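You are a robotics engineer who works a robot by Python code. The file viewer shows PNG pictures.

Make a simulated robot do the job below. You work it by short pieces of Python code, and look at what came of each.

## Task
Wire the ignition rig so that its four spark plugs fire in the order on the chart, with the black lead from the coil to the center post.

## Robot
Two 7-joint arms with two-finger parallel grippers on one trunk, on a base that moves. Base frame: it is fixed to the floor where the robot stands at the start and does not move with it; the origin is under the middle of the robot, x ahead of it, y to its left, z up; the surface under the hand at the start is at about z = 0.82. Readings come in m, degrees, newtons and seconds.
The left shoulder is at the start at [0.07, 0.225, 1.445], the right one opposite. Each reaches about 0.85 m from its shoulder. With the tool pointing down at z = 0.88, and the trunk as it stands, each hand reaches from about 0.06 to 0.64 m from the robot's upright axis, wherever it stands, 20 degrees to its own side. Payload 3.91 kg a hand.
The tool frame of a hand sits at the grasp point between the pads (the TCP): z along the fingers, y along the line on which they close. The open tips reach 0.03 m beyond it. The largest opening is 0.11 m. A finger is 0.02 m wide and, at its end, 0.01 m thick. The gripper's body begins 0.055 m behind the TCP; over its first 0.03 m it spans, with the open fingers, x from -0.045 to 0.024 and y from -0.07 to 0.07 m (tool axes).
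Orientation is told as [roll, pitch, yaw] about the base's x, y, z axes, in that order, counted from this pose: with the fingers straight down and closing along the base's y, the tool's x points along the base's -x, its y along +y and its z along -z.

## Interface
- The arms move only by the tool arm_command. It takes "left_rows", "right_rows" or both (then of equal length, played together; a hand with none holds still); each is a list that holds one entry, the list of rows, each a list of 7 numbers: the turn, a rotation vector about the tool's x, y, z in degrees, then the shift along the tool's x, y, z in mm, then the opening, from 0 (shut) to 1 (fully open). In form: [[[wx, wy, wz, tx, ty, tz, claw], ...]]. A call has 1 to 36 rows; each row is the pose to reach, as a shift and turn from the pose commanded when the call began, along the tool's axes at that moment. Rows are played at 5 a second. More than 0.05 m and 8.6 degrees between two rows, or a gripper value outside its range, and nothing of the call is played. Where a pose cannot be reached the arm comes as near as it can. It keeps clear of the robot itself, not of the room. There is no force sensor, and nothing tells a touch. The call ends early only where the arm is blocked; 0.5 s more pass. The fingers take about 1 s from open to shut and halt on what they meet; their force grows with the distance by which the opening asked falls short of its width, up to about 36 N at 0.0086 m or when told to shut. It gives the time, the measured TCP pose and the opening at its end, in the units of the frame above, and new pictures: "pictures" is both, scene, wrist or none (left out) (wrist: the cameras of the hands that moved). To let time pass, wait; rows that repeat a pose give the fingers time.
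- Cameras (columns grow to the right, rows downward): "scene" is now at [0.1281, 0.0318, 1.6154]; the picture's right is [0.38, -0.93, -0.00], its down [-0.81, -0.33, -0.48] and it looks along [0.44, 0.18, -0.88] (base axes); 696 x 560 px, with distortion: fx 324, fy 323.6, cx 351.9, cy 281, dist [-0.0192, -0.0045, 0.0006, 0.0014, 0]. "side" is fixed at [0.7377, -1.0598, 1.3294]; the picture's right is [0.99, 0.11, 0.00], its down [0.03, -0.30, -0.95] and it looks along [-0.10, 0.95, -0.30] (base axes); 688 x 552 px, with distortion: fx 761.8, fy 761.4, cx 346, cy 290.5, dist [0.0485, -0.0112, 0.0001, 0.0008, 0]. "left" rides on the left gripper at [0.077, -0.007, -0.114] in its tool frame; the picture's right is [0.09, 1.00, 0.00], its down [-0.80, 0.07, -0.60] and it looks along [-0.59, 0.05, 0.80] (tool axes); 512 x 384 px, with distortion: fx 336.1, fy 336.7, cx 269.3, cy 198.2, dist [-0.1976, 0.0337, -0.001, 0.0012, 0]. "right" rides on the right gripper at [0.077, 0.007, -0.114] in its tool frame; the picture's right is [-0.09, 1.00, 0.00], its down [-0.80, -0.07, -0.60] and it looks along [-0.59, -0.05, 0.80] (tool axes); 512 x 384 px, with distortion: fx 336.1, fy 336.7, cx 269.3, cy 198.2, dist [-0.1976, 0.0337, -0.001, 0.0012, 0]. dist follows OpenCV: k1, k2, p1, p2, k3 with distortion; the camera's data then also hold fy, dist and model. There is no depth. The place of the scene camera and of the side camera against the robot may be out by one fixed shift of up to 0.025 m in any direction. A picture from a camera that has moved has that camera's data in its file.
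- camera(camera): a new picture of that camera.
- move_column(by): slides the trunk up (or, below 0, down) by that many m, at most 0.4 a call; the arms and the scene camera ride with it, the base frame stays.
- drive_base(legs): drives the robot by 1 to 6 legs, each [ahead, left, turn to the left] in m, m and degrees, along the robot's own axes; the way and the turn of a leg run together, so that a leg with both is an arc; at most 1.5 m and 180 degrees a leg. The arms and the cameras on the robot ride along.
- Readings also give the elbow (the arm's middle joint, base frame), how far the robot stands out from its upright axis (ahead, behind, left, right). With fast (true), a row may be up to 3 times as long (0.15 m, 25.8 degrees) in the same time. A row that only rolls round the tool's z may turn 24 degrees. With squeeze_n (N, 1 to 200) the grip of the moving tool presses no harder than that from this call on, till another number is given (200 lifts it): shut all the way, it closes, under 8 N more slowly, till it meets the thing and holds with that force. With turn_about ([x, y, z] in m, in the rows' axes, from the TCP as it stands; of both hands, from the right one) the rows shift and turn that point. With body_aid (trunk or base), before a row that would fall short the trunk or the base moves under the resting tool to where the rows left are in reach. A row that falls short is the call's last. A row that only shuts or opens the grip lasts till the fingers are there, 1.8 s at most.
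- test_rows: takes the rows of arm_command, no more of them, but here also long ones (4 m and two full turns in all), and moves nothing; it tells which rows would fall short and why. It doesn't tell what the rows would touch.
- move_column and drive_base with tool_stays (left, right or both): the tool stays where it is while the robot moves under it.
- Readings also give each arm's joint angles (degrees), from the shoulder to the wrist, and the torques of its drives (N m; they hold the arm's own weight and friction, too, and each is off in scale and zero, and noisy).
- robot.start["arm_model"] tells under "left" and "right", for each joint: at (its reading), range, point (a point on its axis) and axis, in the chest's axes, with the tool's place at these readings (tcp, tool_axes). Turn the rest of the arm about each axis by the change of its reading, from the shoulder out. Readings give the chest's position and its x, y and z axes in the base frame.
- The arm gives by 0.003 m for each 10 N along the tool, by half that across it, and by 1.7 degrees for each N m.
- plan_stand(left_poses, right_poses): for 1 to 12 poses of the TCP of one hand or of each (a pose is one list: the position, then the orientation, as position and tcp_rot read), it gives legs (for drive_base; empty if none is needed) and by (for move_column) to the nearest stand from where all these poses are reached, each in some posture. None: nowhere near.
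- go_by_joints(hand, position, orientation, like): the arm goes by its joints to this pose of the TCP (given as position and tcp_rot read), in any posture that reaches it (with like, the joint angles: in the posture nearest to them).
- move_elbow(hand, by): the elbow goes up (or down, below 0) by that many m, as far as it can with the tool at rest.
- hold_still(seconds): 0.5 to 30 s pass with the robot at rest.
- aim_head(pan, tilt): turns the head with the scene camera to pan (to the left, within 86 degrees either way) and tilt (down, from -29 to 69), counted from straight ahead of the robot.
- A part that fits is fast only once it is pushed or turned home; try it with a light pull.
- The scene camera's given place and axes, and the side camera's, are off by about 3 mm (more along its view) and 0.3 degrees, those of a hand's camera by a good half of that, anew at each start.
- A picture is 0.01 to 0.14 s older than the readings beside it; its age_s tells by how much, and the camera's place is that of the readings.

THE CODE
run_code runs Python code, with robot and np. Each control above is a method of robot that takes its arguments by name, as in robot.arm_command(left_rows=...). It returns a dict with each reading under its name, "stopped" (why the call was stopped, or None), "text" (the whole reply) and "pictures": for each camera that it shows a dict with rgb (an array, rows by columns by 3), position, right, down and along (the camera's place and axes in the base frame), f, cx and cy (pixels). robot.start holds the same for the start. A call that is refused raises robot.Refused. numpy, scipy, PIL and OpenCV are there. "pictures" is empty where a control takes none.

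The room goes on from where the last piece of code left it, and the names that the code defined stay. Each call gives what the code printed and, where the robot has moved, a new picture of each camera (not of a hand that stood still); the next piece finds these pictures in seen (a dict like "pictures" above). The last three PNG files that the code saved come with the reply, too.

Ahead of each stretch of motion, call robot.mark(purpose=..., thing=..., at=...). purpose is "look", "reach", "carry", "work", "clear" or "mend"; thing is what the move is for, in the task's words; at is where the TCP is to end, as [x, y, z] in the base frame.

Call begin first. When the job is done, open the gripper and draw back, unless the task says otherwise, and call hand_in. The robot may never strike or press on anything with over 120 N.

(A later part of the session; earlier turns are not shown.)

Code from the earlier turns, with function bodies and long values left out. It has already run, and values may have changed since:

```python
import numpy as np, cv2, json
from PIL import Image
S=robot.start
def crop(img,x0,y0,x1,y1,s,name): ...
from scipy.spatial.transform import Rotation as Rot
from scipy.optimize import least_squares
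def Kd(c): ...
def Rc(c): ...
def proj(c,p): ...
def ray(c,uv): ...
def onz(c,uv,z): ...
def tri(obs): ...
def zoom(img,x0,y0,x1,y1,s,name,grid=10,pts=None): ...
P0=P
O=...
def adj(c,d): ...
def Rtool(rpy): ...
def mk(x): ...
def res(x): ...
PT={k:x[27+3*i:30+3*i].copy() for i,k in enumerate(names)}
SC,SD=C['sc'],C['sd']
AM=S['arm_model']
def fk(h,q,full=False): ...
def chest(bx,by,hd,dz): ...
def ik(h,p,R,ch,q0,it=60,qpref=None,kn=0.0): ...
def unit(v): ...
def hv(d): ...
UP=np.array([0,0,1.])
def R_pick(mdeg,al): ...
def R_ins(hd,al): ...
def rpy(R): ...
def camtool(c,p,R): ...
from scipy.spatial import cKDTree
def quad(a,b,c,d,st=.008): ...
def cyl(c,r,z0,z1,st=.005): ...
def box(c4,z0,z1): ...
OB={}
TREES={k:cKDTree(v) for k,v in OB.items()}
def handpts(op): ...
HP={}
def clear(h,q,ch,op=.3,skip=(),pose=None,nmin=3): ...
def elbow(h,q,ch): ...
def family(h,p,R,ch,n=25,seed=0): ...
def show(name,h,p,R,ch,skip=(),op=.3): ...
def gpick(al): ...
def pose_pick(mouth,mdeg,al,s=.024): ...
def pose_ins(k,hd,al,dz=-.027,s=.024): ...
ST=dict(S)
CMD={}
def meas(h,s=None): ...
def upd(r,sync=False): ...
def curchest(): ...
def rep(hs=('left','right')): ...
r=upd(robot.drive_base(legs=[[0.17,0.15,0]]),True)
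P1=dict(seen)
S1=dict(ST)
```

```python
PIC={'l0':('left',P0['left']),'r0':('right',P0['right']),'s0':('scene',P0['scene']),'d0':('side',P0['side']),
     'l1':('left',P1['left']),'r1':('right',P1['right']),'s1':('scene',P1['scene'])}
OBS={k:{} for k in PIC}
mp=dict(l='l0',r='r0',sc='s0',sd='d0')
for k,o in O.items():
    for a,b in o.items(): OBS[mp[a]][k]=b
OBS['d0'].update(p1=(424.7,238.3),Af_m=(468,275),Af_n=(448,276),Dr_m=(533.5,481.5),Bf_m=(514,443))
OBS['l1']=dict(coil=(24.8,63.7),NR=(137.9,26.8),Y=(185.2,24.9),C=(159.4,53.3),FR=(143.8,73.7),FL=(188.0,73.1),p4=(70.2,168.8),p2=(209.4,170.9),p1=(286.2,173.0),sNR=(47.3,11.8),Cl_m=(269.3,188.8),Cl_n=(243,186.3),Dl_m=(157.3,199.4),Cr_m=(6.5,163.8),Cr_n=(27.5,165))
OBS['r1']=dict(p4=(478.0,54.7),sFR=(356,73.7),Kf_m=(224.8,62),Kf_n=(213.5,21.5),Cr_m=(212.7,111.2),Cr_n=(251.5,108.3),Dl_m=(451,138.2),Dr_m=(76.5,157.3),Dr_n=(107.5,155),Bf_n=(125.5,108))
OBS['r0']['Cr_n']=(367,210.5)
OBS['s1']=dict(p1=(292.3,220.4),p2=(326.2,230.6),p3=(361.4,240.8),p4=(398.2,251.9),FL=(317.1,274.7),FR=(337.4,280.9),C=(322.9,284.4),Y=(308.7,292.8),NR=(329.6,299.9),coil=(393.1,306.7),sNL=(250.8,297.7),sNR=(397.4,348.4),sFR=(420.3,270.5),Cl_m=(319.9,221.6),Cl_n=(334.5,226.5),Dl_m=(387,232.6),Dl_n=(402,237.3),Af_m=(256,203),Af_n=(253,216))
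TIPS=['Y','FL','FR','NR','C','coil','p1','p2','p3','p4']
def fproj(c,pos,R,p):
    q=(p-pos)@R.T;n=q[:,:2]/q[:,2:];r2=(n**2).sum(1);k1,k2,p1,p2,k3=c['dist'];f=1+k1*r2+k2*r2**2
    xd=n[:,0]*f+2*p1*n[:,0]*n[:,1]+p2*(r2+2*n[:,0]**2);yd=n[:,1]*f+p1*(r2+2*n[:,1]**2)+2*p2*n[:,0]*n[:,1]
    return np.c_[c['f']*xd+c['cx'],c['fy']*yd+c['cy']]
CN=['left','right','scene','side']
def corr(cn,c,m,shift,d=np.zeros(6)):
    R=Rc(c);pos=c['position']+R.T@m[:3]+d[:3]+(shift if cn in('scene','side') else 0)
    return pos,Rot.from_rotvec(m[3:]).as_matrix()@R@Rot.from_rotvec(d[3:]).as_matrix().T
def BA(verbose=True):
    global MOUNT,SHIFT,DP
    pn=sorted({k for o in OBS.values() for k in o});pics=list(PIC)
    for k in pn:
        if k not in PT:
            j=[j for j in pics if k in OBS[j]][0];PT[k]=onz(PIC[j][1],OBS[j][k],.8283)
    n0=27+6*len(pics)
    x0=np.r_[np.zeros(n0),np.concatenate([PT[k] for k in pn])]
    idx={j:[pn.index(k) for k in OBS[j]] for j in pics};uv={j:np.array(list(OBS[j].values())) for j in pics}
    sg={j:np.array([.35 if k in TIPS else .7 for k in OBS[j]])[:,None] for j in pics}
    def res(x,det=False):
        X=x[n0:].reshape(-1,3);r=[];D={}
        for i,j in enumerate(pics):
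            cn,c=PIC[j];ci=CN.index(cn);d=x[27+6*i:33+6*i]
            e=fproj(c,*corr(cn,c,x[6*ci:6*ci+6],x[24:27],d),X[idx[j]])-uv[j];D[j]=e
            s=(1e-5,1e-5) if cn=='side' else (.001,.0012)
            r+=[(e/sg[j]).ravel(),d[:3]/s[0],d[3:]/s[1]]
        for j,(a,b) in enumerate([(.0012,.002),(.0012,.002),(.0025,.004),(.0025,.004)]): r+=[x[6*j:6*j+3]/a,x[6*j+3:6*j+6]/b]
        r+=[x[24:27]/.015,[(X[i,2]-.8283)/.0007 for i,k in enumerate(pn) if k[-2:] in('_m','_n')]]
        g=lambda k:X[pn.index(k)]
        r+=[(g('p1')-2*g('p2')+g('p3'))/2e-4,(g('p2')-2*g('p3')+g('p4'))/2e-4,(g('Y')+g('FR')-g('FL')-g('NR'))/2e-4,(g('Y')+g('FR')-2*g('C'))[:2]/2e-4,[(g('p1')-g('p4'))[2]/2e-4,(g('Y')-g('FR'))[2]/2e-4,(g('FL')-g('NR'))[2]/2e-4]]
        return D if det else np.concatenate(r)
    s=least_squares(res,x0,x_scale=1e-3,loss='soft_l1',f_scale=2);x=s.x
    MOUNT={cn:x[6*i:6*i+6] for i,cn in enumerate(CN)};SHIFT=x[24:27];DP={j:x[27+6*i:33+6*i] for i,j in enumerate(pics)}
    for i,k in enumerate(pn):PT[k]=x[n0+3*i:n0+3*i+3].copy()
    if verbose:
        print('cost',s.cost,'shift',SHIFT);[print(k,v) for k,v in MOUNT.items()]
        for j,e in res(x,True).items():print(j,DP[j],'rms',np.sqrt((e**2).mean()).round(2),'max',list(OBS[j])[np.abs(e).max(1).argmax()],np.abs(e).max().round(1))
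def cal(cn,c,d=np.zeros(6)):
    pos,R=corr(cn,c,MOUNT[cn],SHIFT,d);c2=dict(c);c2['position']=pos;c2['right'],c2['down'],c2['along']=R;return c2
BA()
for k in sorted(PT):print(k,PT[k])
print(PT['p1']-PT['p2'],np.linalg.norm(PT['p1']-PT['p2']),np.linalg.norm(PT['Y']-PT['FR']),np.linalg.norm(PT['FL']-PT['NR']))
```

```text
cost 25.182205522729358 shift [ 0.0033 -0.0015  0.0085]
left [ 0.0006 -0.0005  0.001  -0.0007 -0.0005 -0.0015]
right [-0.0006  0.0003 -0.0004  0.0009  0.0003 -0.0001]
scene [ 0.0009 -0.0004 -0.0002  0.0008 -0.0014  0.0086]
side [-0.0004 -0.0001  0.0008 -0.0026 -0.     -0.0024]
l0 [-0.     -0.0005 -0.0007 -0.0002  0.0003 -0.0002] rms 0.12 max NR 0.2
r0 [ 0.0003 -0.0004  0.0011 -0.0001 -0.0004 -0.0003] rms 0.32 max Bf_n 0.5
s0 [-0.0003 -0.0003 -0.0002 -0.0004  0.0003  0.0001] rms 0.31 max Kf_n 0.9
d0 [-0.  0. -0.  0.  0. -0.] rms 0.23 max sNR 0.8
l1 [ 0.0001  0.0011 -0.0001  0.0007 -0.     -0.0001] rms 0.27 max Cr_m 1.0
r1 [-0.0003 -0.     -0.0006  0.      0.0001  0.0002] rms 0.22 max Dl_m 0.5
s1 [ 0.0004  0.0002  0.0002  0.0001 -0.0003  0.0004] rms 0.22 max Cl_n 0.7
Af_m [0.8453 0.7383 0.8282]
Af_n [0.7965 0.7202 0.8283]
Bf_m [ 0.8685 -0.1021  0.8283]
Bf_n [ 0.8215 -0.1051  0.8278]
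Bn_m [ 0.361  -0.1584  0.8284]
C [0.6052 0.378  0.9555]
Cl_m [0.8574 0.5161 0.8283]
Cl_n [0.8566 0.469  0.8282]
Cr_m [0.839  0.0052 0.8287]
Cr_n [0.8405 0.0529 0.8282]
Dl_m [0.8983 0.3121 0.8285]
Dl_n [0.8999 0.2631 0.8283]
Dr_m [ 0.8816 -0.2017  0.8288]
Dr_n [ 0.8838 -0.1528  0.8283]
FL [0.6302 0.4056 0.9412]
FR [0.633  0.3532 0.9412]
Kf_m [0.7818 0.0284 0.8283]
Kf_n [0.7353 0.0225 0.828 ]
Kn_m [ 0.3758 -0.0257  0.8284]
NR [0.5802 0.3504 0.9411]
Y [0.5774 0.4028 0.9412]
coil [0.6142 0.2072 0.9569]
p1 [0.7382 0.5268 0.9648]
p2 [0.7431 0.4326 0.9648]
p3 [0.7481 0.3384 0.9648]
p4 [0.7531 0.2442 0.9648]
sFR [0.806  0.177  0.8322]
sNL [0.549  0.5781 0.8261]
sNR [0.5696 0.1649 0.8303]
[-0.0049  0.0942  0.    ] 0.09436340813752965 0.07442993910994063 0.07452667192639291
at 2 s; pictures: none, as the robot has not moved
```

```python
from scipy.spatial.transform import Slerp
from scipy.ndimage import gaussian_filter1d
OPEN={'left':1.0,'right':1.0}
def ang(A,B): return np.degrees(np.linalg.norm(Rot.from_matrix(A.T@B).as_rotvec()))
def dense(h,wps,v,w,start=None,round_=.6):
    s=start or (CMD[h][0],CMD[h][1],OPEN[h]);W=[s]
    for x_ in wps: W.append((np.array(x_[0],float),x_[1],x_[2] if len(x_)>2 and x_[2] is not None else W[-1][2]))
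    T=np.r_[0,np.cumsum([max(np.linalg.norm(b[0]-a[0])/v,ang(a[1],b[1])/w,1e-3) for a,b in zip(W,W[1:])])]
    t=np.linspace(0,T[-1],400)
    Pp=np.array([np.interp(t,T,[x_[0][i] for x_ in W]) for i in range(3)]).T
    Q=Slerp(T,Rot.from_matrix([x_[1] for x_ in W]))(t).as_quat()
    for i in range(1,len(Q)):
        if Q[i]@Q[i-1]<0:Q[i]*=-1
    A=np.c_[Pp,Q,np.interp(t,T,[x_[2] for x_ in W])]
    if len(W)>2 and round_:
        sg=min(round_/(t[1]-t[0]),60);n=399
        E=np.vstack([2*A[0]-A[n:0:-1],A,2*A[-1]-A[-2::-1]]);A=gaussian_filter1d(E,sg,axis=0)[n:n+400]
    return A,T[-1]
def sample(A,n,ease=True):
    u=np.arange(1,n+1)/n
    if ease and n>=4:
        a=min(.3,1.5/n);vv=1/(1-a)
        u=np.where(u<a,vv*u**2/(2*a),np.where(u>1-a,1-vv*(1-u)**2/(2*a),vv*(u-a/2)))
    B=np.array([np.interp(u*399,np.arange(400),A[:,i]) for i in range(8)]).T
    return [(b[:3],Rot.from_quat(b[3:7]).as_matrix(),float(np.clip(b[7],0,1))) for b in B]
def mkpath(left=None,right=None,v=.04,w=7.8,nmin=1,round_=.6):
    D={h:dense(h,x_,v,w,None,round_) for h,x_ in(('left',left),('right',right)) if x_}
    T=max(d[1] for d in D.values());n=max(nmin,int(np.ceil(T+(1.5 if T>2.5 else 0))))
    return {h:sample(d[0],n) for h,d in D.items()}
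def torows(h,poses,ref=None):
    p0,R0_=ref or CMD[h]
    return [[float(a) for a in np.r_[np.degrees(Rot.from_matrix(R0_.T@R).as_rotvec()),1000*R0_.T@(p-p0),o]] for p,R,o in poses]
def test(path):
    kw={}
    for h,ps in path.items():
        if len(ps)>36: ps=ps[::-1][::int(np.ceil(len(ps)/36))][::-1]
        kw[h+'_rows']=[torows(h,ps)]
    t=robot.test_rows(**kw)['text'];print('TEST',t);return t
def sim(path,skip=(),every=3,ch=None,q0=None,verbose=True):
    ch=ch or curchest();out={}
    for h,ps in path.items():
        q=np.array(q0[h] if q0 else ST[h+'_joint angles'],float);worst=('',9,0)
        for i,(p,R,o) in enumerate(ps):
            q,e=ik(h,p,R,ch,q,30);c=clear(h,q,ch,round(o,1),skip,(p,R))
            if c[0][1]<worst[1]:worst=(c[0][0],c[0][1],i)
            if verbose and (i%every==0 or i==len(ps)-1 or e>.002): print(h[0],i,np.round(p,3),np.round(q),'e%.3f'%e,np.round(elbow(h,q,ch),2),c)
        print(h,'worst',worst);out[h]=q
    return out
LAST={}
def play(path,pictures=None,**kw):
    n=len(next(iter(path.values())));k=int(np.ceil(n/36));cut=np.linspace(0,n,k+1).astype(int)
    for a,b in zip(cut,cut[1:]):
        args={h+'_rows':[torows(h,ps[a:b])] for h,ps in path.items()}
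        if pictures and b==n: args['pictures']=pictures
        r=upd(robot.arm_command(**args,**kw));LAST['r']=r
        bad=r.get('stopped') or 'short' in r['text']
        for h,ps in path.items(): CMD[h]=(ps[b-1][0].copy(),ps[b-1][1].copy());OPEN[h]=ps[b-1][2]
        if bad:
            print(r['text'])
            for h in path: CMD[h]=meas(h)
            return False
    return True
def Rz(d): return Rot.from_euler('z',d,degrees=True).as_matrix()
RD=np.diag([-1,1,-1.])
def mdir(k): d=PT[k+'_m']-PT[k+'_n'];return np.degrees(np.arctan2(d[1],d[0]))
pg,Rg=pose_pick(PT['Bf_m'],mdir('Bf'),45)
p0=CMD['right'][0];pre=pg+np.array([-.02,0,.075])
Rm=Rot.from_rotvec(hv(90)*np.radians(-22)).as_matrix()@Rz(92)@RD
path=mkpath(right=[((p0+pre)/2+np.array([0,-.03,0]),Rm,.6),(pre,Rg,.4)])
print(len(path['right']),rpy(Rg),pg)
sim(path);test(path)
```

```text
26 [   0.       45.     -176.4013] [ 0.8304 -0.1045  0.8494]
r 0 [0.768 0.078 1.097] [  35.  -10.   -8.   68.  -17. -105.   27.] e0.000 [ 0.43 -0.01  1.22] [('h:p4', 0.139), ('a:chart', 0.155), ('a:wall', 0.177)]
r 3 [0.773 0.049 1.076] [ 33.  -6.  -9.  69. -28. -99.  14.] e0.000 [ 0.42 -0.04  1.21] [('a:chart', 0.156), ('a:wall', 0.189), ('h:table', 0.22)]
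r 6 [0.778 0.019 1.055] [ 31.   0. -11.  71. -39. -91.   2.] e0.000 [ 0.41 -0.07  1.2 ] [('a:chart', 0.166), ('h:table', 0.194), ('a:wall', 0.205)]
r 9 [ 0.784 -0.011  1.033] [ 30.   9. -15.  71. -48. -79.  -9.] e0.000 [ 0.41 -0.11  1.2 ] [('h:table', 0.17), ('a:chart', 0.191), ('a:wall', 0.22)]
r 12 [ 0.789 -0.04   1.012] [ 31.  19. -24.  71. -50. -63. -23.] e0.000 [ 0.4  -0.16  1.21] [('h:table', 0.148), ('a:chart', 0.22), ('a:wall', 0.232)]
r 15 [ 0.794 -0.057  0.991] [ 33.  28. -39.  72. -40. -53. -40.] e0.000 [ 0.4  -0.2   1.23] [('h:table', 0.124), ('a:chart', 0.212), ('a:wall', 0.244)]
r 18 [ 0.799 -0.072  0.969] [ 37.  34. -55.  72. -28. -44. -58.] e0.000 [ 0.41 -0.23  1.25] [('h:table', 0.107), ('a:chart', 0.191), ('a:table', 0.252)]
r 21 [ 0.805 -0.088  0.948] [ 40.  38. -68.  69. -16. -34. -77.] e0.000 [ 0.41 -0.24  1.26] [('h:table', 0.091), ('a:chart', 0.18), ('a:table', 0.219)]
r 24 [ 0.81  -0.103  0.927] [ 43.  39. -80.  64.  -6. -24. -96.] e0.000 [ 0.41 -0.24  1.27] [('h:table', 0.078), ('a:chart', 0.183), ('a:table', 0.187)]
r 25 [ 0.81  -0.105  0.924] [ 44.  39. -81.  63.  -5. -22. -98.] e0.000 [ 0.41 -0.24  1.27] [('h:table', 0.076), ('a:table', 0.184), ('a:chart', 0.184)]
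right worst ('h:table', 0.076, 25)
TEST every row is in reach
at 2 s; pictures: scene, side
```

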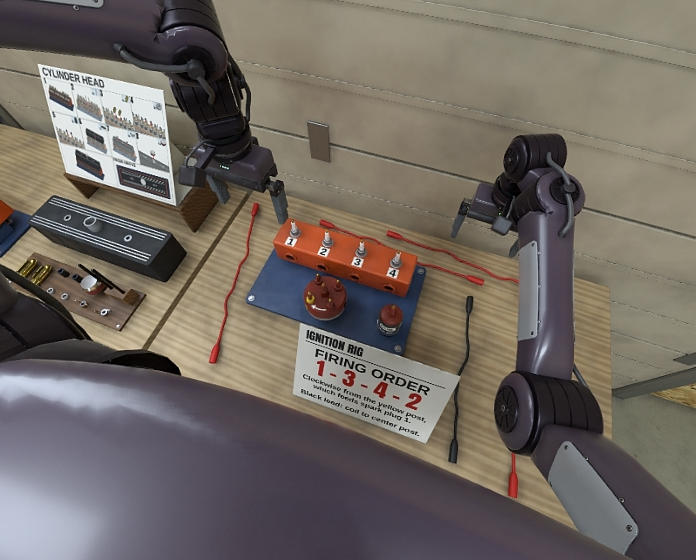

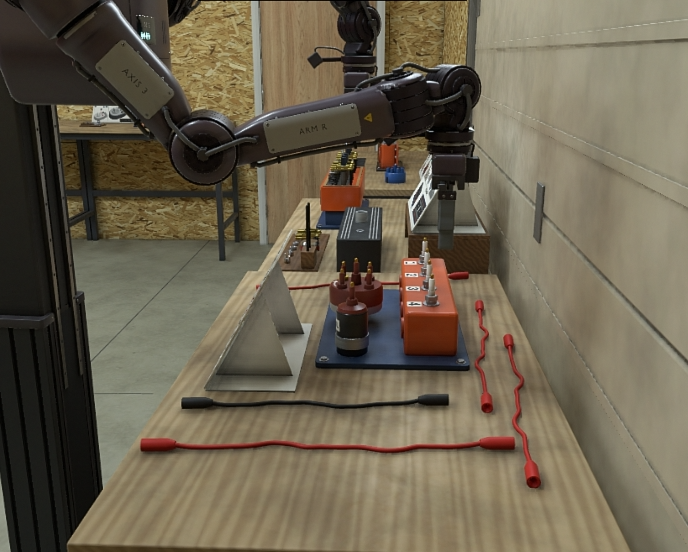

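```python
pre=pg+np.array([-.012,0,.055])
path=mkpath(right=[((p0+pre)/2+np.array([0,-.03,0]),Rm,.6),(pre,Rg,.4)])
robot.mark(purpose='reach',thing='red lead for spark plug 4 (first boot)',at=list(pg))
play(path);rep(['right'])
```

```text
STOPPED stopped in row 2 (right hand): the arm was blocked (arm near the robot's body); the commanded pose is now the measured one
time: 3.1
left_position: [0.5984, 0.4934, 1.202]
left_tcp_rot: [-0.1, 0.1, 0.0]
left_opening: 0.1098
left_joint angles: [-34.1, 125.3, 22.6, 115.0, -62.5, 18.9, 137.0]
left_joint torques: [12.63, 6.8, 5.97, -2.04, 0.06, 0.08, 0.0]
left_elbow: [0.359, 0.6166, 1.582]
right_position: [0.7683, 0.0794, 1.1002]
right_tcp_rot: [-0.1, 0.0, 0.0]
right_opening: 0.11
right_joint angles: [34.9, -11.0, -8.0, 69.3, -16.0, -105.9, 28.3]
right_joint torques: [15.59, -4.72, 1.52, 8.57, 0.08, -0.21, 0.03]
right_elbow: [0.4252, -0.0116, 1.2165]
right joints allow a turn about the tool's z of: [220.0, 0.0]
trunk travel left (down, up): [-0.94, 0.0]
robot x, y, heading: [0.1699, 0.151, 0.2]
stands out: [0.648, 0.265, 0.55, 0.287]
chest position: [0.177, 0.1538, 1.4449]
chest axes: [[1.0, -0.0004, -0.0045], [0.0003, 1.0, -0.0019], [0.0045, 0.0019, 1.0]]
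head pan, tilt: [22.3, 61.3]
stopped in row 2 (right hand): the arm was blocked (arm near the robot's body); the commanded pose is now the measured one
t 3.1 base [0.1699, 0.151, 0.2] chest [0.177, 0.1538, 1.4449]
right [0.7683, 0.0794, 1.1002] [-0.1, 0.0, 0.0] open 0.11 q [34.9, -11.0, -8.0, 69.3, -16.0, -105.9, 28.3] elbow [0.4252, -0.0116, 1.2165] cmd-meas mm [0. 0. 0.]
at 3 s; pictures: scene, side
```

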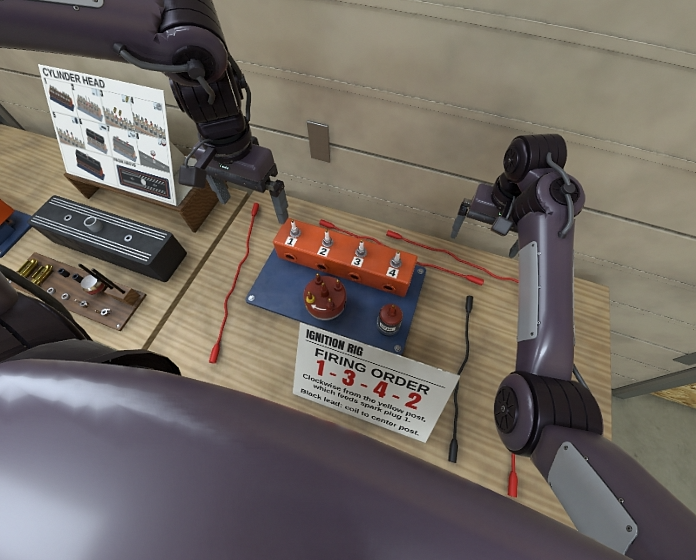

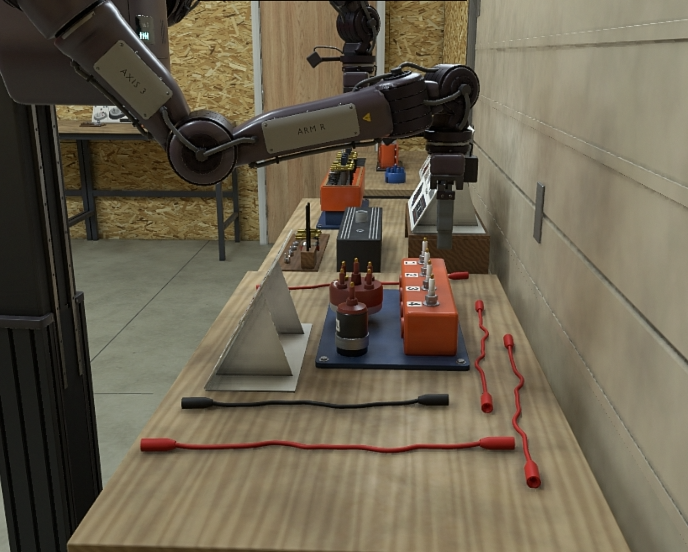

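```python
CAMP=np.array([.077,0,-.114])+np.array([[a,b,c] for a in(-.013,.013) for b in(-.02,0,.02) for c in(-.025,0)])@np.array([[.8,0,.6],[0,1,0],[-.6,0,.8]])
def selfc(h,q):
    pp,RR,pts,axs=fk(h,q);c=CAMP@RR.T+pp
    seg=np.array([pts[3]+(pts[4]-pts[3])*t for t in np.linspace(0,1,30)])
    return np.linalg.norm(c[:,None]-seg[None],axis=2).min()-.045
print('now',selfc('right',ST['right_joint angles']))
def Ry(d): return Rot.from_euler('y',d,degrees=True).as_matrix()
def Rx(d): return Rot.from_euler('x',d,degrees=True).as_matrix()
p0=CMD['right'][0]
path=mkpath(right=[(p0+(pre-p0)*.2+[.015,0,0],Ry(-24)@RD,.9),((p0+pre)/2+np.array([0.01,-.03,-.01]),Ry(-35)@Rz(85)@RD,.6),(pre,Rg,.4)])
q=np.array(ST['right_joint angles']);ch=curchest()
for p,R,o in path['right']:
    q,e=ik('right',p,R,ch,q);print(np.round(q),round(selfc('right',q),3),clear('right',q,ch,round(o,1),nmin=1))
test(path)
```

```text
now -0.015043530765303379
[  35.  -10.   -9.   69.  -16. -103.   29.] -0.01 [('a:chart', 0.155)]
[ 31.  -6. -11.  73. -17. -96.  30.] 0.0 [('a:chart', 0.154)]
[ 28.  -2. -15.  77. -17. -88.  32.] 0.012 [('a:chart', 0.159)]
[ 25.   2. -18.  79. -17. -81.  32.] 0.021 [('h:block', 0.146)]
[ 25.   5. -19.  79. -19. -77.  30.] 0.024 [('h:block', 0.146)]
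[ 25.   7. -21.  79. -21. -75.  26.] 0.025 [('a:chart', 0.166)]
[ 26.  10. -22.  78. -24. -73.  23.] 0.027 [('a:chart', 0.171)]
[ 26.  12. -24.  78. -26. -70.  19.] 0.03 [('h:table', 0.172)]
[ 27.  15. -27.  78. -28. -67.  16.] 0.033 [('h:table', 0.163)]
[ 27.  18. -30.  77. -29. -64.  12.] 0.037 [('h:table', 0.157)]
[ 28.  20. -33.  77. -30. -61.   8.] 0.042 [('h:table', 0.149)]
[ 29.  23. -36.  77. -30. -58.   4.] 0.045 [('h:table', 0.141)]
[ 31.  26. -39.  76. -30. -54.  -0.] 0.049 [('h:table', 0.134)]
[ 32.  28. -43.  76. -30. -51.  -5.] 0.054 [('h:table', 0.13)]
[ 33.  30. -46.  75. -29. -47. -10.] 0.058 [('h:table', 0.124)]
[ 35.  32. -50.  74. -27. -45. -16.] 0.061 [('h:table', 0.118)]
[ 36.  33. -54.  73. -25. -43. -21.] 0.063 [('h:table', 0.11)]
[ 38.  34. -58.  72. -23. -41. -27.] 0.066 [('h:table', 0.103)]
[ 40.  35. -63.  71. -21. -39. -33.] 0.069 [('h:table', 0.1)]
[ 41.  35. -66.  70. -19. -37. -39.] 0.073 [('h:table', 0.094)]
[ 43.  36. -70.  69. -17. -35. -45.] 0.076 [('h:table', 0.088)]
[ 44.  36. -74.  68. -15. -33. -51.] 0.08 [('h:table', 0.082)]
[ 45.  36. -78.  66. -12. -31. -57.] 0.083 [('h:table', 0.077)]
[ 47.  36. -82.  64. -10. -29. -62.] 0.087 [('h:table', 0.073)]
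[ 48.  36. -85.  63.  -8. -27. -68.] 0.09 [('h:table', 0.068)]
[ 49.  36. -89.  61.  -6. -24. -74.] 0.093 [('h:table', 0.065)]
[ 50.  35. -92.  59.  -5. -22. -79.] 0.096 [('h:table', 0.061)]
[ 51.  34. -96.  57.  -3. -20. -84.] 0.098 [('h:table', 0.057)]
[ 51.  34. -97.  56.  -2. -19. -86.] 0.099 [('h:table', 0.056)]
TEST right hand would fall short: row 28 (row 28: joint 4 at its end (1 is at the shoulder); short by 0.006 m and 193.0 degrees; another posture of the arm reaches the last pose; with body_aid the robot looks for a place from which the rows are in reach)
at 3 s; pictures: scene, side
```

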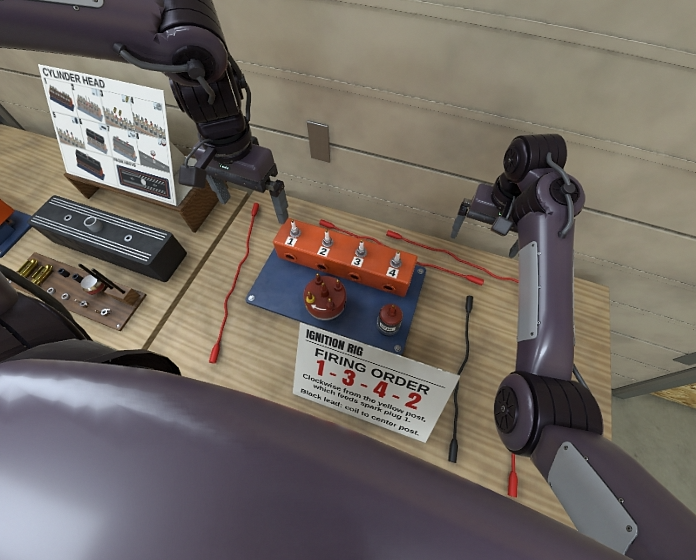

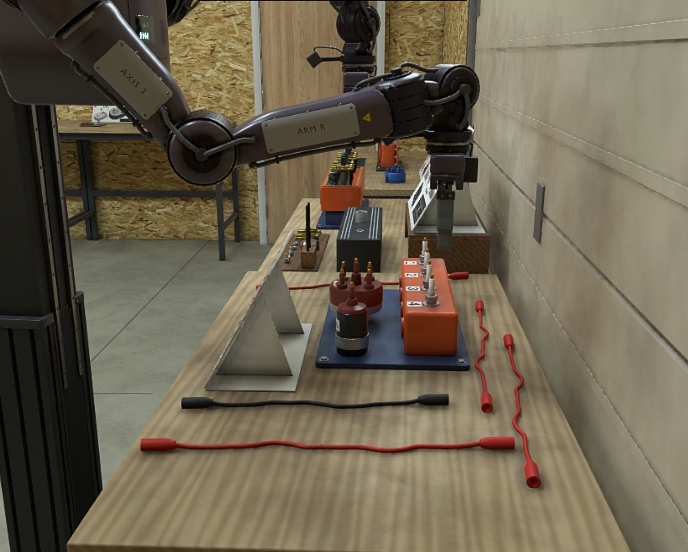

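```python
def torows(h,poses,ref=None):
    p0,R0_=ref or CMD[h];rows=[];prev=np.zeros(3)
    for p,R,o in poses:
        v=np.degrees(Rot.from_matrix(R0_.T@R).as_rotvec());n=np.linalg.norm(v)
        if n>90:
            v2=v*(1-360/n)
            if np.linalg.norm(v2-prev)<np.linalg.norm(v-prev):v=v2
        prev=v;rows.append([float(a) for a in np.r_[v,1000*R0_.T@(p-p0),o]])
    return rows
t=test(path)
if 'every row' in t:
    robot.mark(purpose='reach',thing='red lead for spark plug 4 (first boot)',at=list(pg))
    play(path);rep(['right'])
```

```text
TEST every row is in reach
t 9.8 base [0.1699, 0.151, 0.2] chest [0.1761, 0.1516, 1.4442]
right [0.8168, -0.1051, 0.9052] [-0.5, 45.0, -176.8] open 0.0444 q [49.8, 35.5, -94.3, 57.8, -2.2, -19.3, -88.0] elbow [0.4354, -0.2327, 1.279] cmd-meas mm [ 1.6  0.6 -0.8]
at 10 s; pictures: scene, right, side
```

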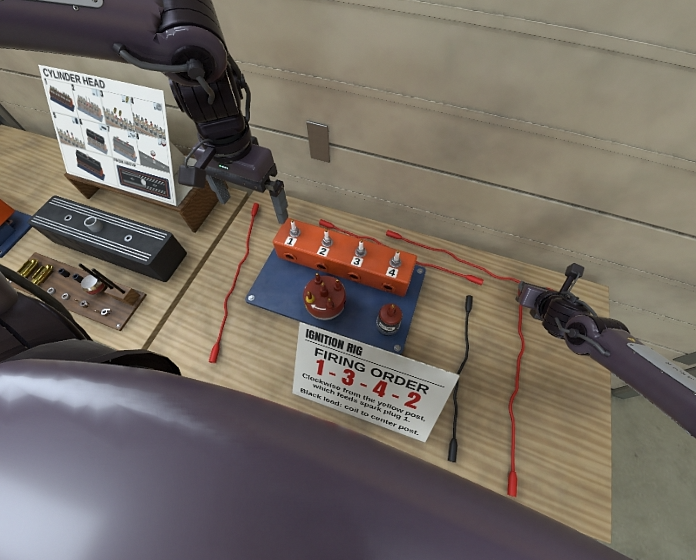

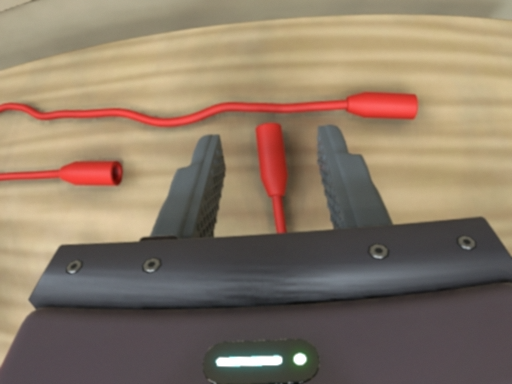

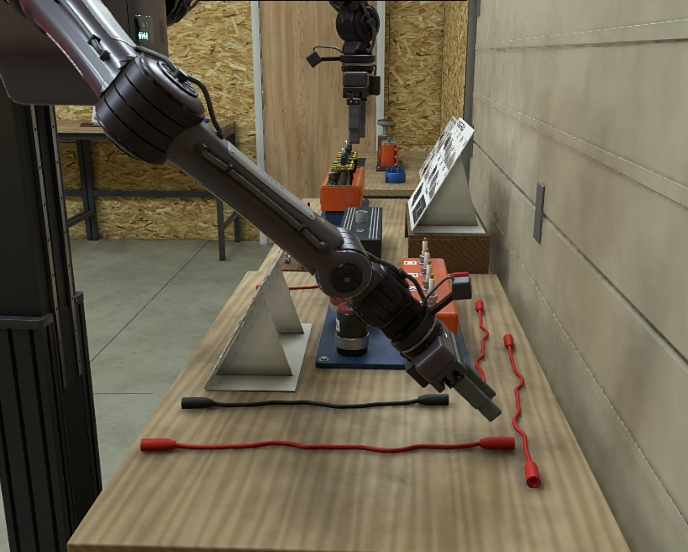

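```python
def rays(c,uv):
    K,d=Kd(c);n=cv2.undistortPointsIter(np.array(uv,float).reshape(-1,1,2),K,d,None,None,(3,50,1e-9)).reshape(-1,2)
    v=np.c_[n,np.ones(len(n))]@Rc(c);return v/np.linalg.norm(v,axis=1)[:,None]
def pj(c,p): return fproj(c,c['position'],Rc(c),np.atleast_2d(p))
from scipy.ndimage import map_coordinates
RB=.0083
def silh(c,mouth,m,r=None,s0=.004,s1=.03,ns=12):
    # points on the boot's outline and outward image normals; m points neck->mouth
    r=r or RB;pts=[];out=[];kind=[]
    for s in np.linspace(s0,s1,ns):
        a=mouth-m*s;v=c['position']-a;v=v-m*(v@m);d=np.linalg.norm(v);v/=d;n=np.cross(m,v)
        for sg in(-1,1):
            o=v*(r/d)+sg*n*np.sqrt(1-(r/d)**2);pts.append(a+o*r);out.append(o);kind.append(sg)
    v=c['position']-mouth;side=-1 if v@m>0 else 1;v=unit(v-m*(v@m));n=np.cross(m,v)
    for t in np.linspace(-.8,.8,7):
        pts.append(mouth+r*.96*(side*v*np.cos(t)+n*np.sin(t)));out.append(m);kind.append(0)
    pts=np.array(pts);u=pj(c,pts);nn=pj(c,pts+1e-4*np.array(out))-u
    return u,nn/np.linalg.norm(nn,axis=1)[:,None],np.array(kind)
def edges(c,u,nn,col,w):
    im=c['rgb'].astype(float)
    F=(im[...,0]-im[...,1])/(im[...,0]+im[...,1]+25)*255 if col=='ratio' else im[...,0]-im[...,1] if col=='red' else -im.mean(2)
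    t=np.arange(-w,w+.01,.1);E=[];G=[]
    for a,n in zip(u,nn):
        p=a+t[:,None]*n;f=map_coordinates(F,[p[:,1],p[:,0]],order=3 if False else 1,mode='nearest');g=-gaussian_filter1d(f,6,order=1,mode='nearest')*10
        i=g.argmax();E.append(p[i]);G.append(g[i])
    return np.array(E),np.array(G)
def fitboot(views,par,x0,prior=None,col='red',ws=(6,4,2.5),gmin=5,use=None,**kw):
    x=np.array(x0,float)
    for w in ws:
        D=[]
        for i,c in enumerate(views):
            mo,m,r=par(x);u,nn,kind=silh(c,mo,m,r,**kw);E,G=edges(c,u,nn,col,w);ok=G>gmin
            if use: ok&=np.isin(kind,use[i])
            D.append((c,E,nn,ok))
        def res(x):
            mo,m,r=par(x);o=[(((silh(c,mo,m,r,**kw)[0]-E)*nn).sum(1)/.4)[ok] for c,E,nn,ok in D]
            if prior is not None:o.append((x-x0)/prior)
            return np.concatenate(o)
        s=least_squares(res,x,x_scale=prior if prior is not None else 1e-3,loss='cauchy');x=s.x
    print('fit',x,'n',[int(d[3].sum()) for d in D],'med res px',np.round(np.median(np.abs(s.fun))*.4,2))
    return x,D
def drawfit(c,mo,m,r,name,E=None,pad=35,s=6,extra=None):
    u=silh(c,mo,m,r)[0];cx,cy=u.mean(0).astype(int);H,W=c['rgb'].shape[:2]
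    x0,y0=max(0,int(u[:,0].min())-pad),max(0,int(u[:,1].min())-pad);x1,y1=min(W,int(u[:,0].max())+pad),min(H,int(u[:,1].max())+pad)
    im=zoom(c['rgb'],x0,y0,x1,y1,s,None,pts=extra)
    for p in u: cv2.circle(im,(int((p[0]-x0+.5)*s),int((p[1]-y0+.5)*s)),2,(0,255,0),-1)
    if name: Image.fromarray(im).save(name)
    return im
c=cal('right',seen['right'])
for k in('Bf','Dr','Cr'):
    par=lambda x:(np.array([x[0],x[1],.82+x[3]]),hv(x[2]),x[3])
    xx,D=fitboot([c],par,[*PT[k+'_m'][:2],mdir(k),.0083],np.array([.01,.01,10,.002]));print(k,PT[k+'_m'],mdir(k))
    if k=='Bf': xB=xx;drawfit(c,*par(xx),'a.png',pad=60,s=5)
pm,Rm_=meas('right');tips=np.array([[sx*.01,sy*(.0222),.03] for sx in(-1,1) for sy in(-1,1)])@Rm_.T+pm
zoom(c['rgb'],170,110,380,240,6,'b.png',pts=pj(c,tips))
zoom(seen['side']['rgb'],440,360,540,470,8,'c.png',pts=pj(cal('side',seen['side']),np.vstack([tips,PT['Bf_m']])))
print('cam in tool',Rm_.T@(seen['right']['position']-pm), CMD['right'][1].T@(seen['right']['position']-CMD['right'][0]))
```

```text
code15:14: RuntimeWarning: invalid value encountered in sqrt
  o=v*(r/d)+sg*n*np.sqrt(1-(r/d)**2);pts.append(a+o*r);out.append(o);kind.append(sg)
fit [ 0.8681 -0.0974  6.3418  0.0085] n [31] med res px 0.05
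Bf [ 0.8685 -0.1021  0.8283] 3.5987017813037734
fit [  0.8824  -0.1963 -91.774    0.0084] n [31] med res px 0.05
Dr [ 0.8816 -0.2017  0.8288] -92.58163520731789
fit [  0.8394   0.0089 -91.9783   0.0084] n [31] med res px 0.07
Cr [0.839  0.0052 0.8287] -91.78672541931876
cam in tool [ 0.0758  0.006  -0.1142] [ 0.0752  0.0073 -0.1159]
at 10 s; pictures: a.png, b.png, c.png
```

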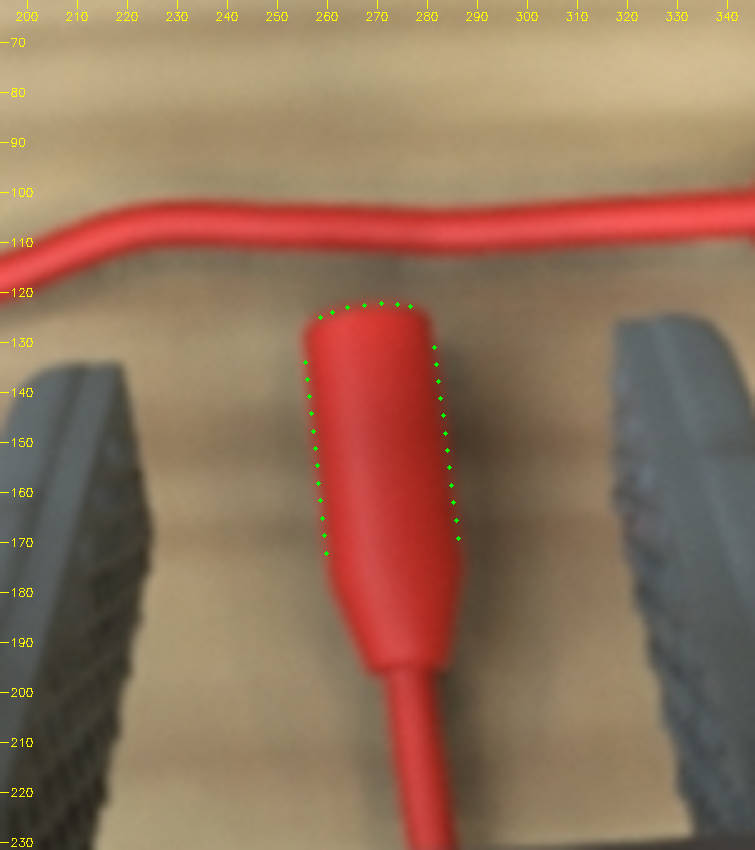

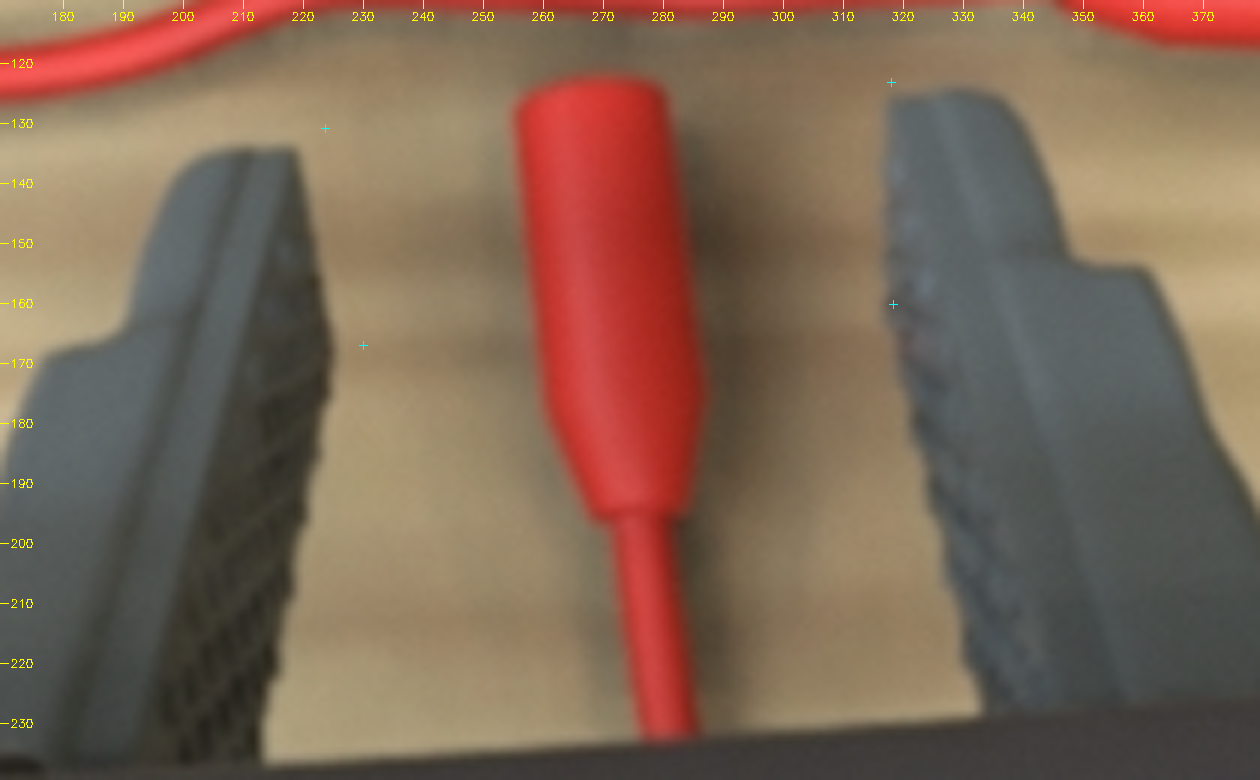

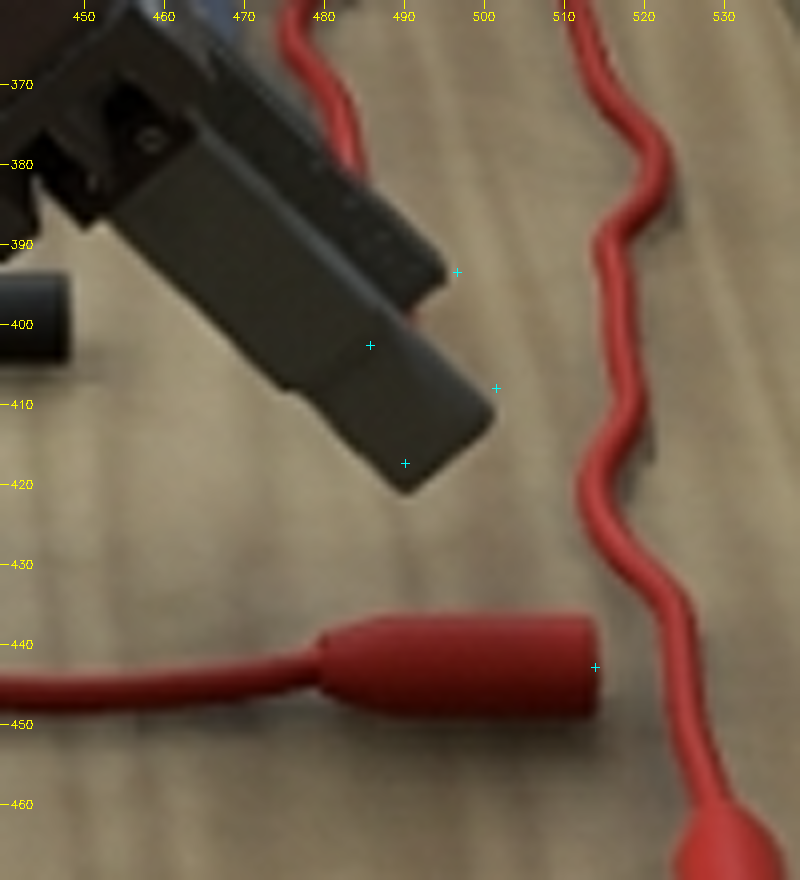

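```python
RB=.0085
HE={}
for h,sy in(('left',-1),('right',1)):
    Ms=[Rc(p[h])@Rtool(s[h+'_tcp_rot']) for p,s in((P0,S),(P1,S1))]
    if h=='right':Ms.append(Rc(seen[h])@Rtool(ST[h+'_tcp_rot']))
    M=Rot.from_matrix(Ms).mean().as_matrix();print(h,M)
    HE[h]=[np.array([.077,.007*sy,-.114]),M]
def hcam(h,c,pose=None):
    p,R=pose or CMD[h];c2=dict(c);c2['position']=p+R@HE[h][0];c2['right'],c2['down'],c2['along']=HE[h][1]@R.T;return c2
I0=(np.zeros(3),np.eye(3))
for h,pic,uvs in(('right',seen['right'],[(218.7,134.3),(317.5,125.7),(225.3,167.5),(317.7,160)]),('right',P0['right'],[(154,142),(386,122),(163,175),(383,157)]),('left',P1['left'],[(150.7,124.3)])):
    ct=hcam(h,pic,I0);print(h,np.array([onz(ct,u,.03) for u in uvs]))
c=hcam('right',seen['right'])
par=lambda x:(np.array([x[0],x[1],x[3]]),hv(x[2]),RB)
for k in('Bf','Dr','Cr'):
    xx,D=fitboot([c],par,[*PT[k+'_m'][:2],mdir(k),.8285],np.array([.01,.01,10,.01]))
    if k=='Bf':xB=xx
# side camera: near finger's outer lower corner
cs=cal('side',seen['side']);r_=ray(cs,(490,421.3));pm=CMD['right'][0];R=CMD['right'][1]
corner=pm+R@np.array([-.01,.0315,.03]);print('model corner',corner,'seen',cs['position']+r_*(corner[1]-cs['position'][1])/r_[1])
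xx,D=fitboot([cs],lambda x:(np.array([x[0],-.1,x[1]]),hv(4),RB),[.8685,.8285],np.array([.01,.01]),ws=(3,2))
```

```text
left [[ 0.0865  0.9963  0.0005]
 [-0.8006  0.0698 -0.5951]
 [-0.593   0.0511  0.8036]]
right [[-0.0882  0.9961 -0.0005]
 [-0.8017 -0.0713 -0.5935]
 [-0.5912 -0.0519  0.8048]]
right [[ 0.0106 -0.0228  0.03  ]
 [ 0.0108  0.0237  0.03  ]
 [-0.0078 -0.0226  0.03  ]
 [-0.0076  0.0236  0.03  ]]
right [[ 0.01   -0.0553  0.03  ]
 [ 0.0106  0.0562  0.03  ]
 [-0.0091 -0.0558  0.03  ]
 [-0.0084  0.0566  0.03  ]]
left [[ 0.0091 -0.0576  0.03  ]]
fit [ 0.8715 -0.0992  6.4437  0.8294] n [31] med res px 0.02
fit [  0.8873  -0.1989 -91.6675   0.8265] n [31] med res px 0.04
fit [  0.8439   0.0088 -91.8634   0.8244] n [31] med res px 0.06
model corner [ 0.8345 -0.1351  0.8761] seen [ 0.8314 -0.1351  0.8756]
fit [0.8677 0.8274] n [31] med res px 0.1
at 10 s; pictures: none, as the robot has not moved
```

```python
def gpick(al,d=.0077):
    a=np.radians(al);up=np.array([np.sin(a),0,-np.cos(a)])
    return np.array([-.01,0,.03])+up*d
def pose_pick(mouth,mdeg,al,s=.024,z=.8285):
    R=R_pick(mdeg,al);return np.array([mouth[0],mouth[1],z])-hv(mdeg)*s-R@gpick(al),R
pg,Rg=pose_pick((.8710,-.0993),6.4,45)
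path=mkpath(right=[(pg,Rg,.32)],v=.016)
path['right']+=[(pg,Rg,0.)]
print(len(path['right']));t=test(path)
if 'every row' in t: play(path);rep(['right'])
```

```text
7
TEST every row is in reach
t 12.5 base [0.1699, 0.151, 0.2] chest [0.1762, 0.1519, 1.4442]
right [0.8306, -0.1034, 0.8481] [0.1, 44.9, -173.6] open 0.0156 q [46.1, 21.0, -95.6, 31.0, 1.3, -5.5, -89.5] elbow [0.4467, -0.162, 1.2433] cmd-meas mm [ 2.5 -0.2  1. ]
at 13 s; pictures: scene, right, side
```

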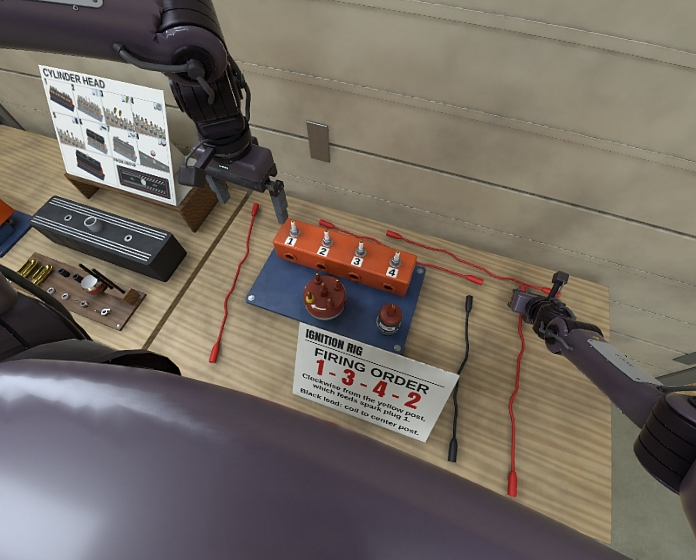

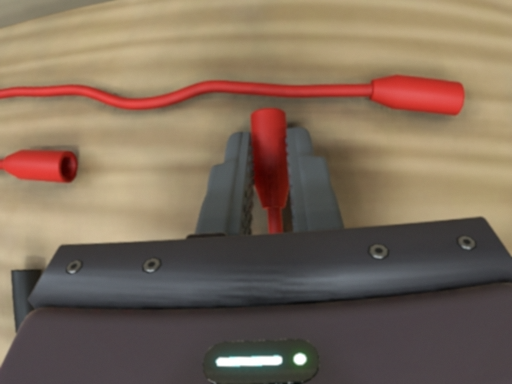

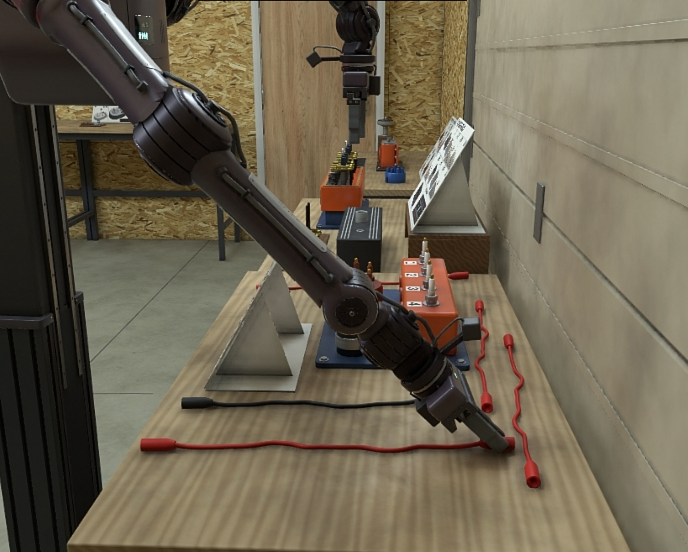

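```python
Pgrip=dict(seen)
zoom(seen['right']['rgb'],215,95,325,240,6,'a.png')
def R_hold(mdeg,al,pitch):
    # pick pose turned so that the mouth dips by pitch degrees
    return Rot.from_rotvec(hv(mdeg+90)*np.radians(pitch)).as_matrix()@R_pick(mdeg,al)
def sim(path,skip=(),every=3,ch=None,q0=None,verbose=True):
    ch=ch or curchest();out={}
    for h,ps in path.items():
        q=np.array(q0[h] if q0 else ST[h+'_joint angles'],float);worst=('',9,0);smin=9;Q=[]
        for i,(p,R,o) in enumerate(ps):
            q,e=ik(h,p,R,ch,q,30);c=clear(h,q,ch,round(o,1),skip,(p,R),2);smin=min(smin,selfc(h,q));Q.append(q)
            if c[0][1]<worst[1]:worst=(c[0][0],c[0][1],i)
            if verbose and (i%every==0 or i==len(ps)-1 or e>.002): print(h[0],i,np.round(p,3),np.round(q),'e%.3f'%e,np.round(elbow(h,q,ch),2),c)
        print(h,'worst',worst,'self',round(smin,3));out[h]=q;SIMQ[h]=Q
    return out
SIMQ={}
p0,R0_=CMD['right']
ph=np.array([.72,-.15,1.40]);Rh=R_hold(-25,45,10)
path=mkpath(right=[(p0+[-.015,0,.07],R0_),(ph,Rh)],v=.03)
print(len(path['right']));q=sim(path,('table',));test(path)
ch=curchest()
for hd in(-30,-55):
    R=R_ins(hd,50);show('air','left',np.array([.64,-.12,1.03])-R@np.array([0,0,.02]),R,ch)
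```

```text
21
r 0 [ 0.831 -0.104  0.859] [ 47.  22. -96.  33.   0.  -7. -90.] e0.000 [ 0.45 -0.17  1.25] [('a:table', 0.118), ('h:wall', 0.149)]
r 3 [ 0.814 -0.106  0.941] [ 53.  40. -94.  66.  -7. -22. -88.] e0.000 [ 0.43 -0.25  1.3 ] [('a:chart', 0.194), ('a:table', 0.201)]
r 6 [ 0.796 -0.114  1.026] [ 58.  51. -88.  85. -20. -33. -79.] e0.000 [ 0.41 -0.3   1.34] [('a:chart', 0.219), ('a:wall', 0.287)]
r 9 [ 0.779 -0.122  1.111] [ 63.  57. -80.  97. -41. -39. -65.] e0.000 [ 0.4  -0.32  1.37] [('a:chart', 0.269), ('a:wall', 0.299)]
r 12 [ 0.762 -0.13   1.195] [ 70.  58. -72. 104. -66. -40. -47.] e0.000 [ 0.41 -0.32  1.39] [('a:wall', 0.31), ('a:chart', 0.334)]
r 15 [ 0.744 -0.138  1.28 ] [ 93.  58. -83. 107. -82. -29. -28.] e0.000 [ 0.42 -0.32  1.46] [('a:wall', 0.32), ('a:chart', 0.408)]
r 18 [ 0.727 -0.147  1.365] [ 130.   52. -114.  107.  -82.   -9.  -16.] e0.000 [ 0.4  -0.3   1.57] [('a:wall', 0.329), ('a:chart', 0.464)]
r 20 [ 0.72 -0.15  1.4 ] [ 140.   49. -121.  106.  -82.   -1.  -15.] e0.000 [ 0.38 -0.29  1.6 ] [('a:wall', 0.332), ('a:chart', 0.464)]
right worst ('a:table', 0.118, 0) self 0.072
TEST every row is in reach
air left [ 0.6289 -0.1136  1.0453] 4
    [ 20. -21. -63.  65.  27. -57.  10.] [0.34 0.25 1.19] [('h:chart', 0.088), ('a:chart', 0.126), ('h:table', 0.196)]
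    [ 41. -12. -80.  67. -12. -61.  68.] [0.43 0.29 1.23] [('h:chart', 0.088), ('a:chart', 0.136), ('h:table', 0.196)]
    [ 53. -13. -89.  65. -29. -56.  95.] [0.47 0.29 1.27] [('h:chart', 0.088), ('a:chart', 0.149), ('h:table', 0.196)]
    [  68.  -19. -105.   63.  -40.  -43.  125.] [0.5  0.26 1.34] [('h:chart', 0.088), ('a:chart', 0.149), ('h:table', 0.196)]
air left [ 0.6326 -0.1095  1.0453] 5
    [ 13. -21. -43.  71.  -2. -55.  -8.] [0.32 0.25 1.18] [('h:chart', 0.076), ('a:chart', 0.116), ('h:table', 0.196)]
    [ 32.  -9. -61.  69. -24. -49.  37.] [0.4  0.31 1.2 ] [('h:chart', 0.076), ('a:chart', 0.134), ('h:table', 0.196)]
    [ 47.  -6. -78.  68. -31. -40.  64.] [0.46 0.32 1.25] [('h:chart', 0.075), ('a:chart', 0.14), ('h:table', 0.196)]
    [ 59.  -7. -92.  68. -32. -33.  83.] [0.49 0.32 1.29] [('h:chart', 0.076), ('a:chart', 0.14), ('h:table', 0.196)]
    [  77.  -13. -115.   69.  -28.  -21.  110.] [0.52 0.29 1.37] [('h:chart', 0.076), ('a:chart', 0.14), ('h:table', 0.196)]
at 13 s; pictures: scene, side, a.png
```

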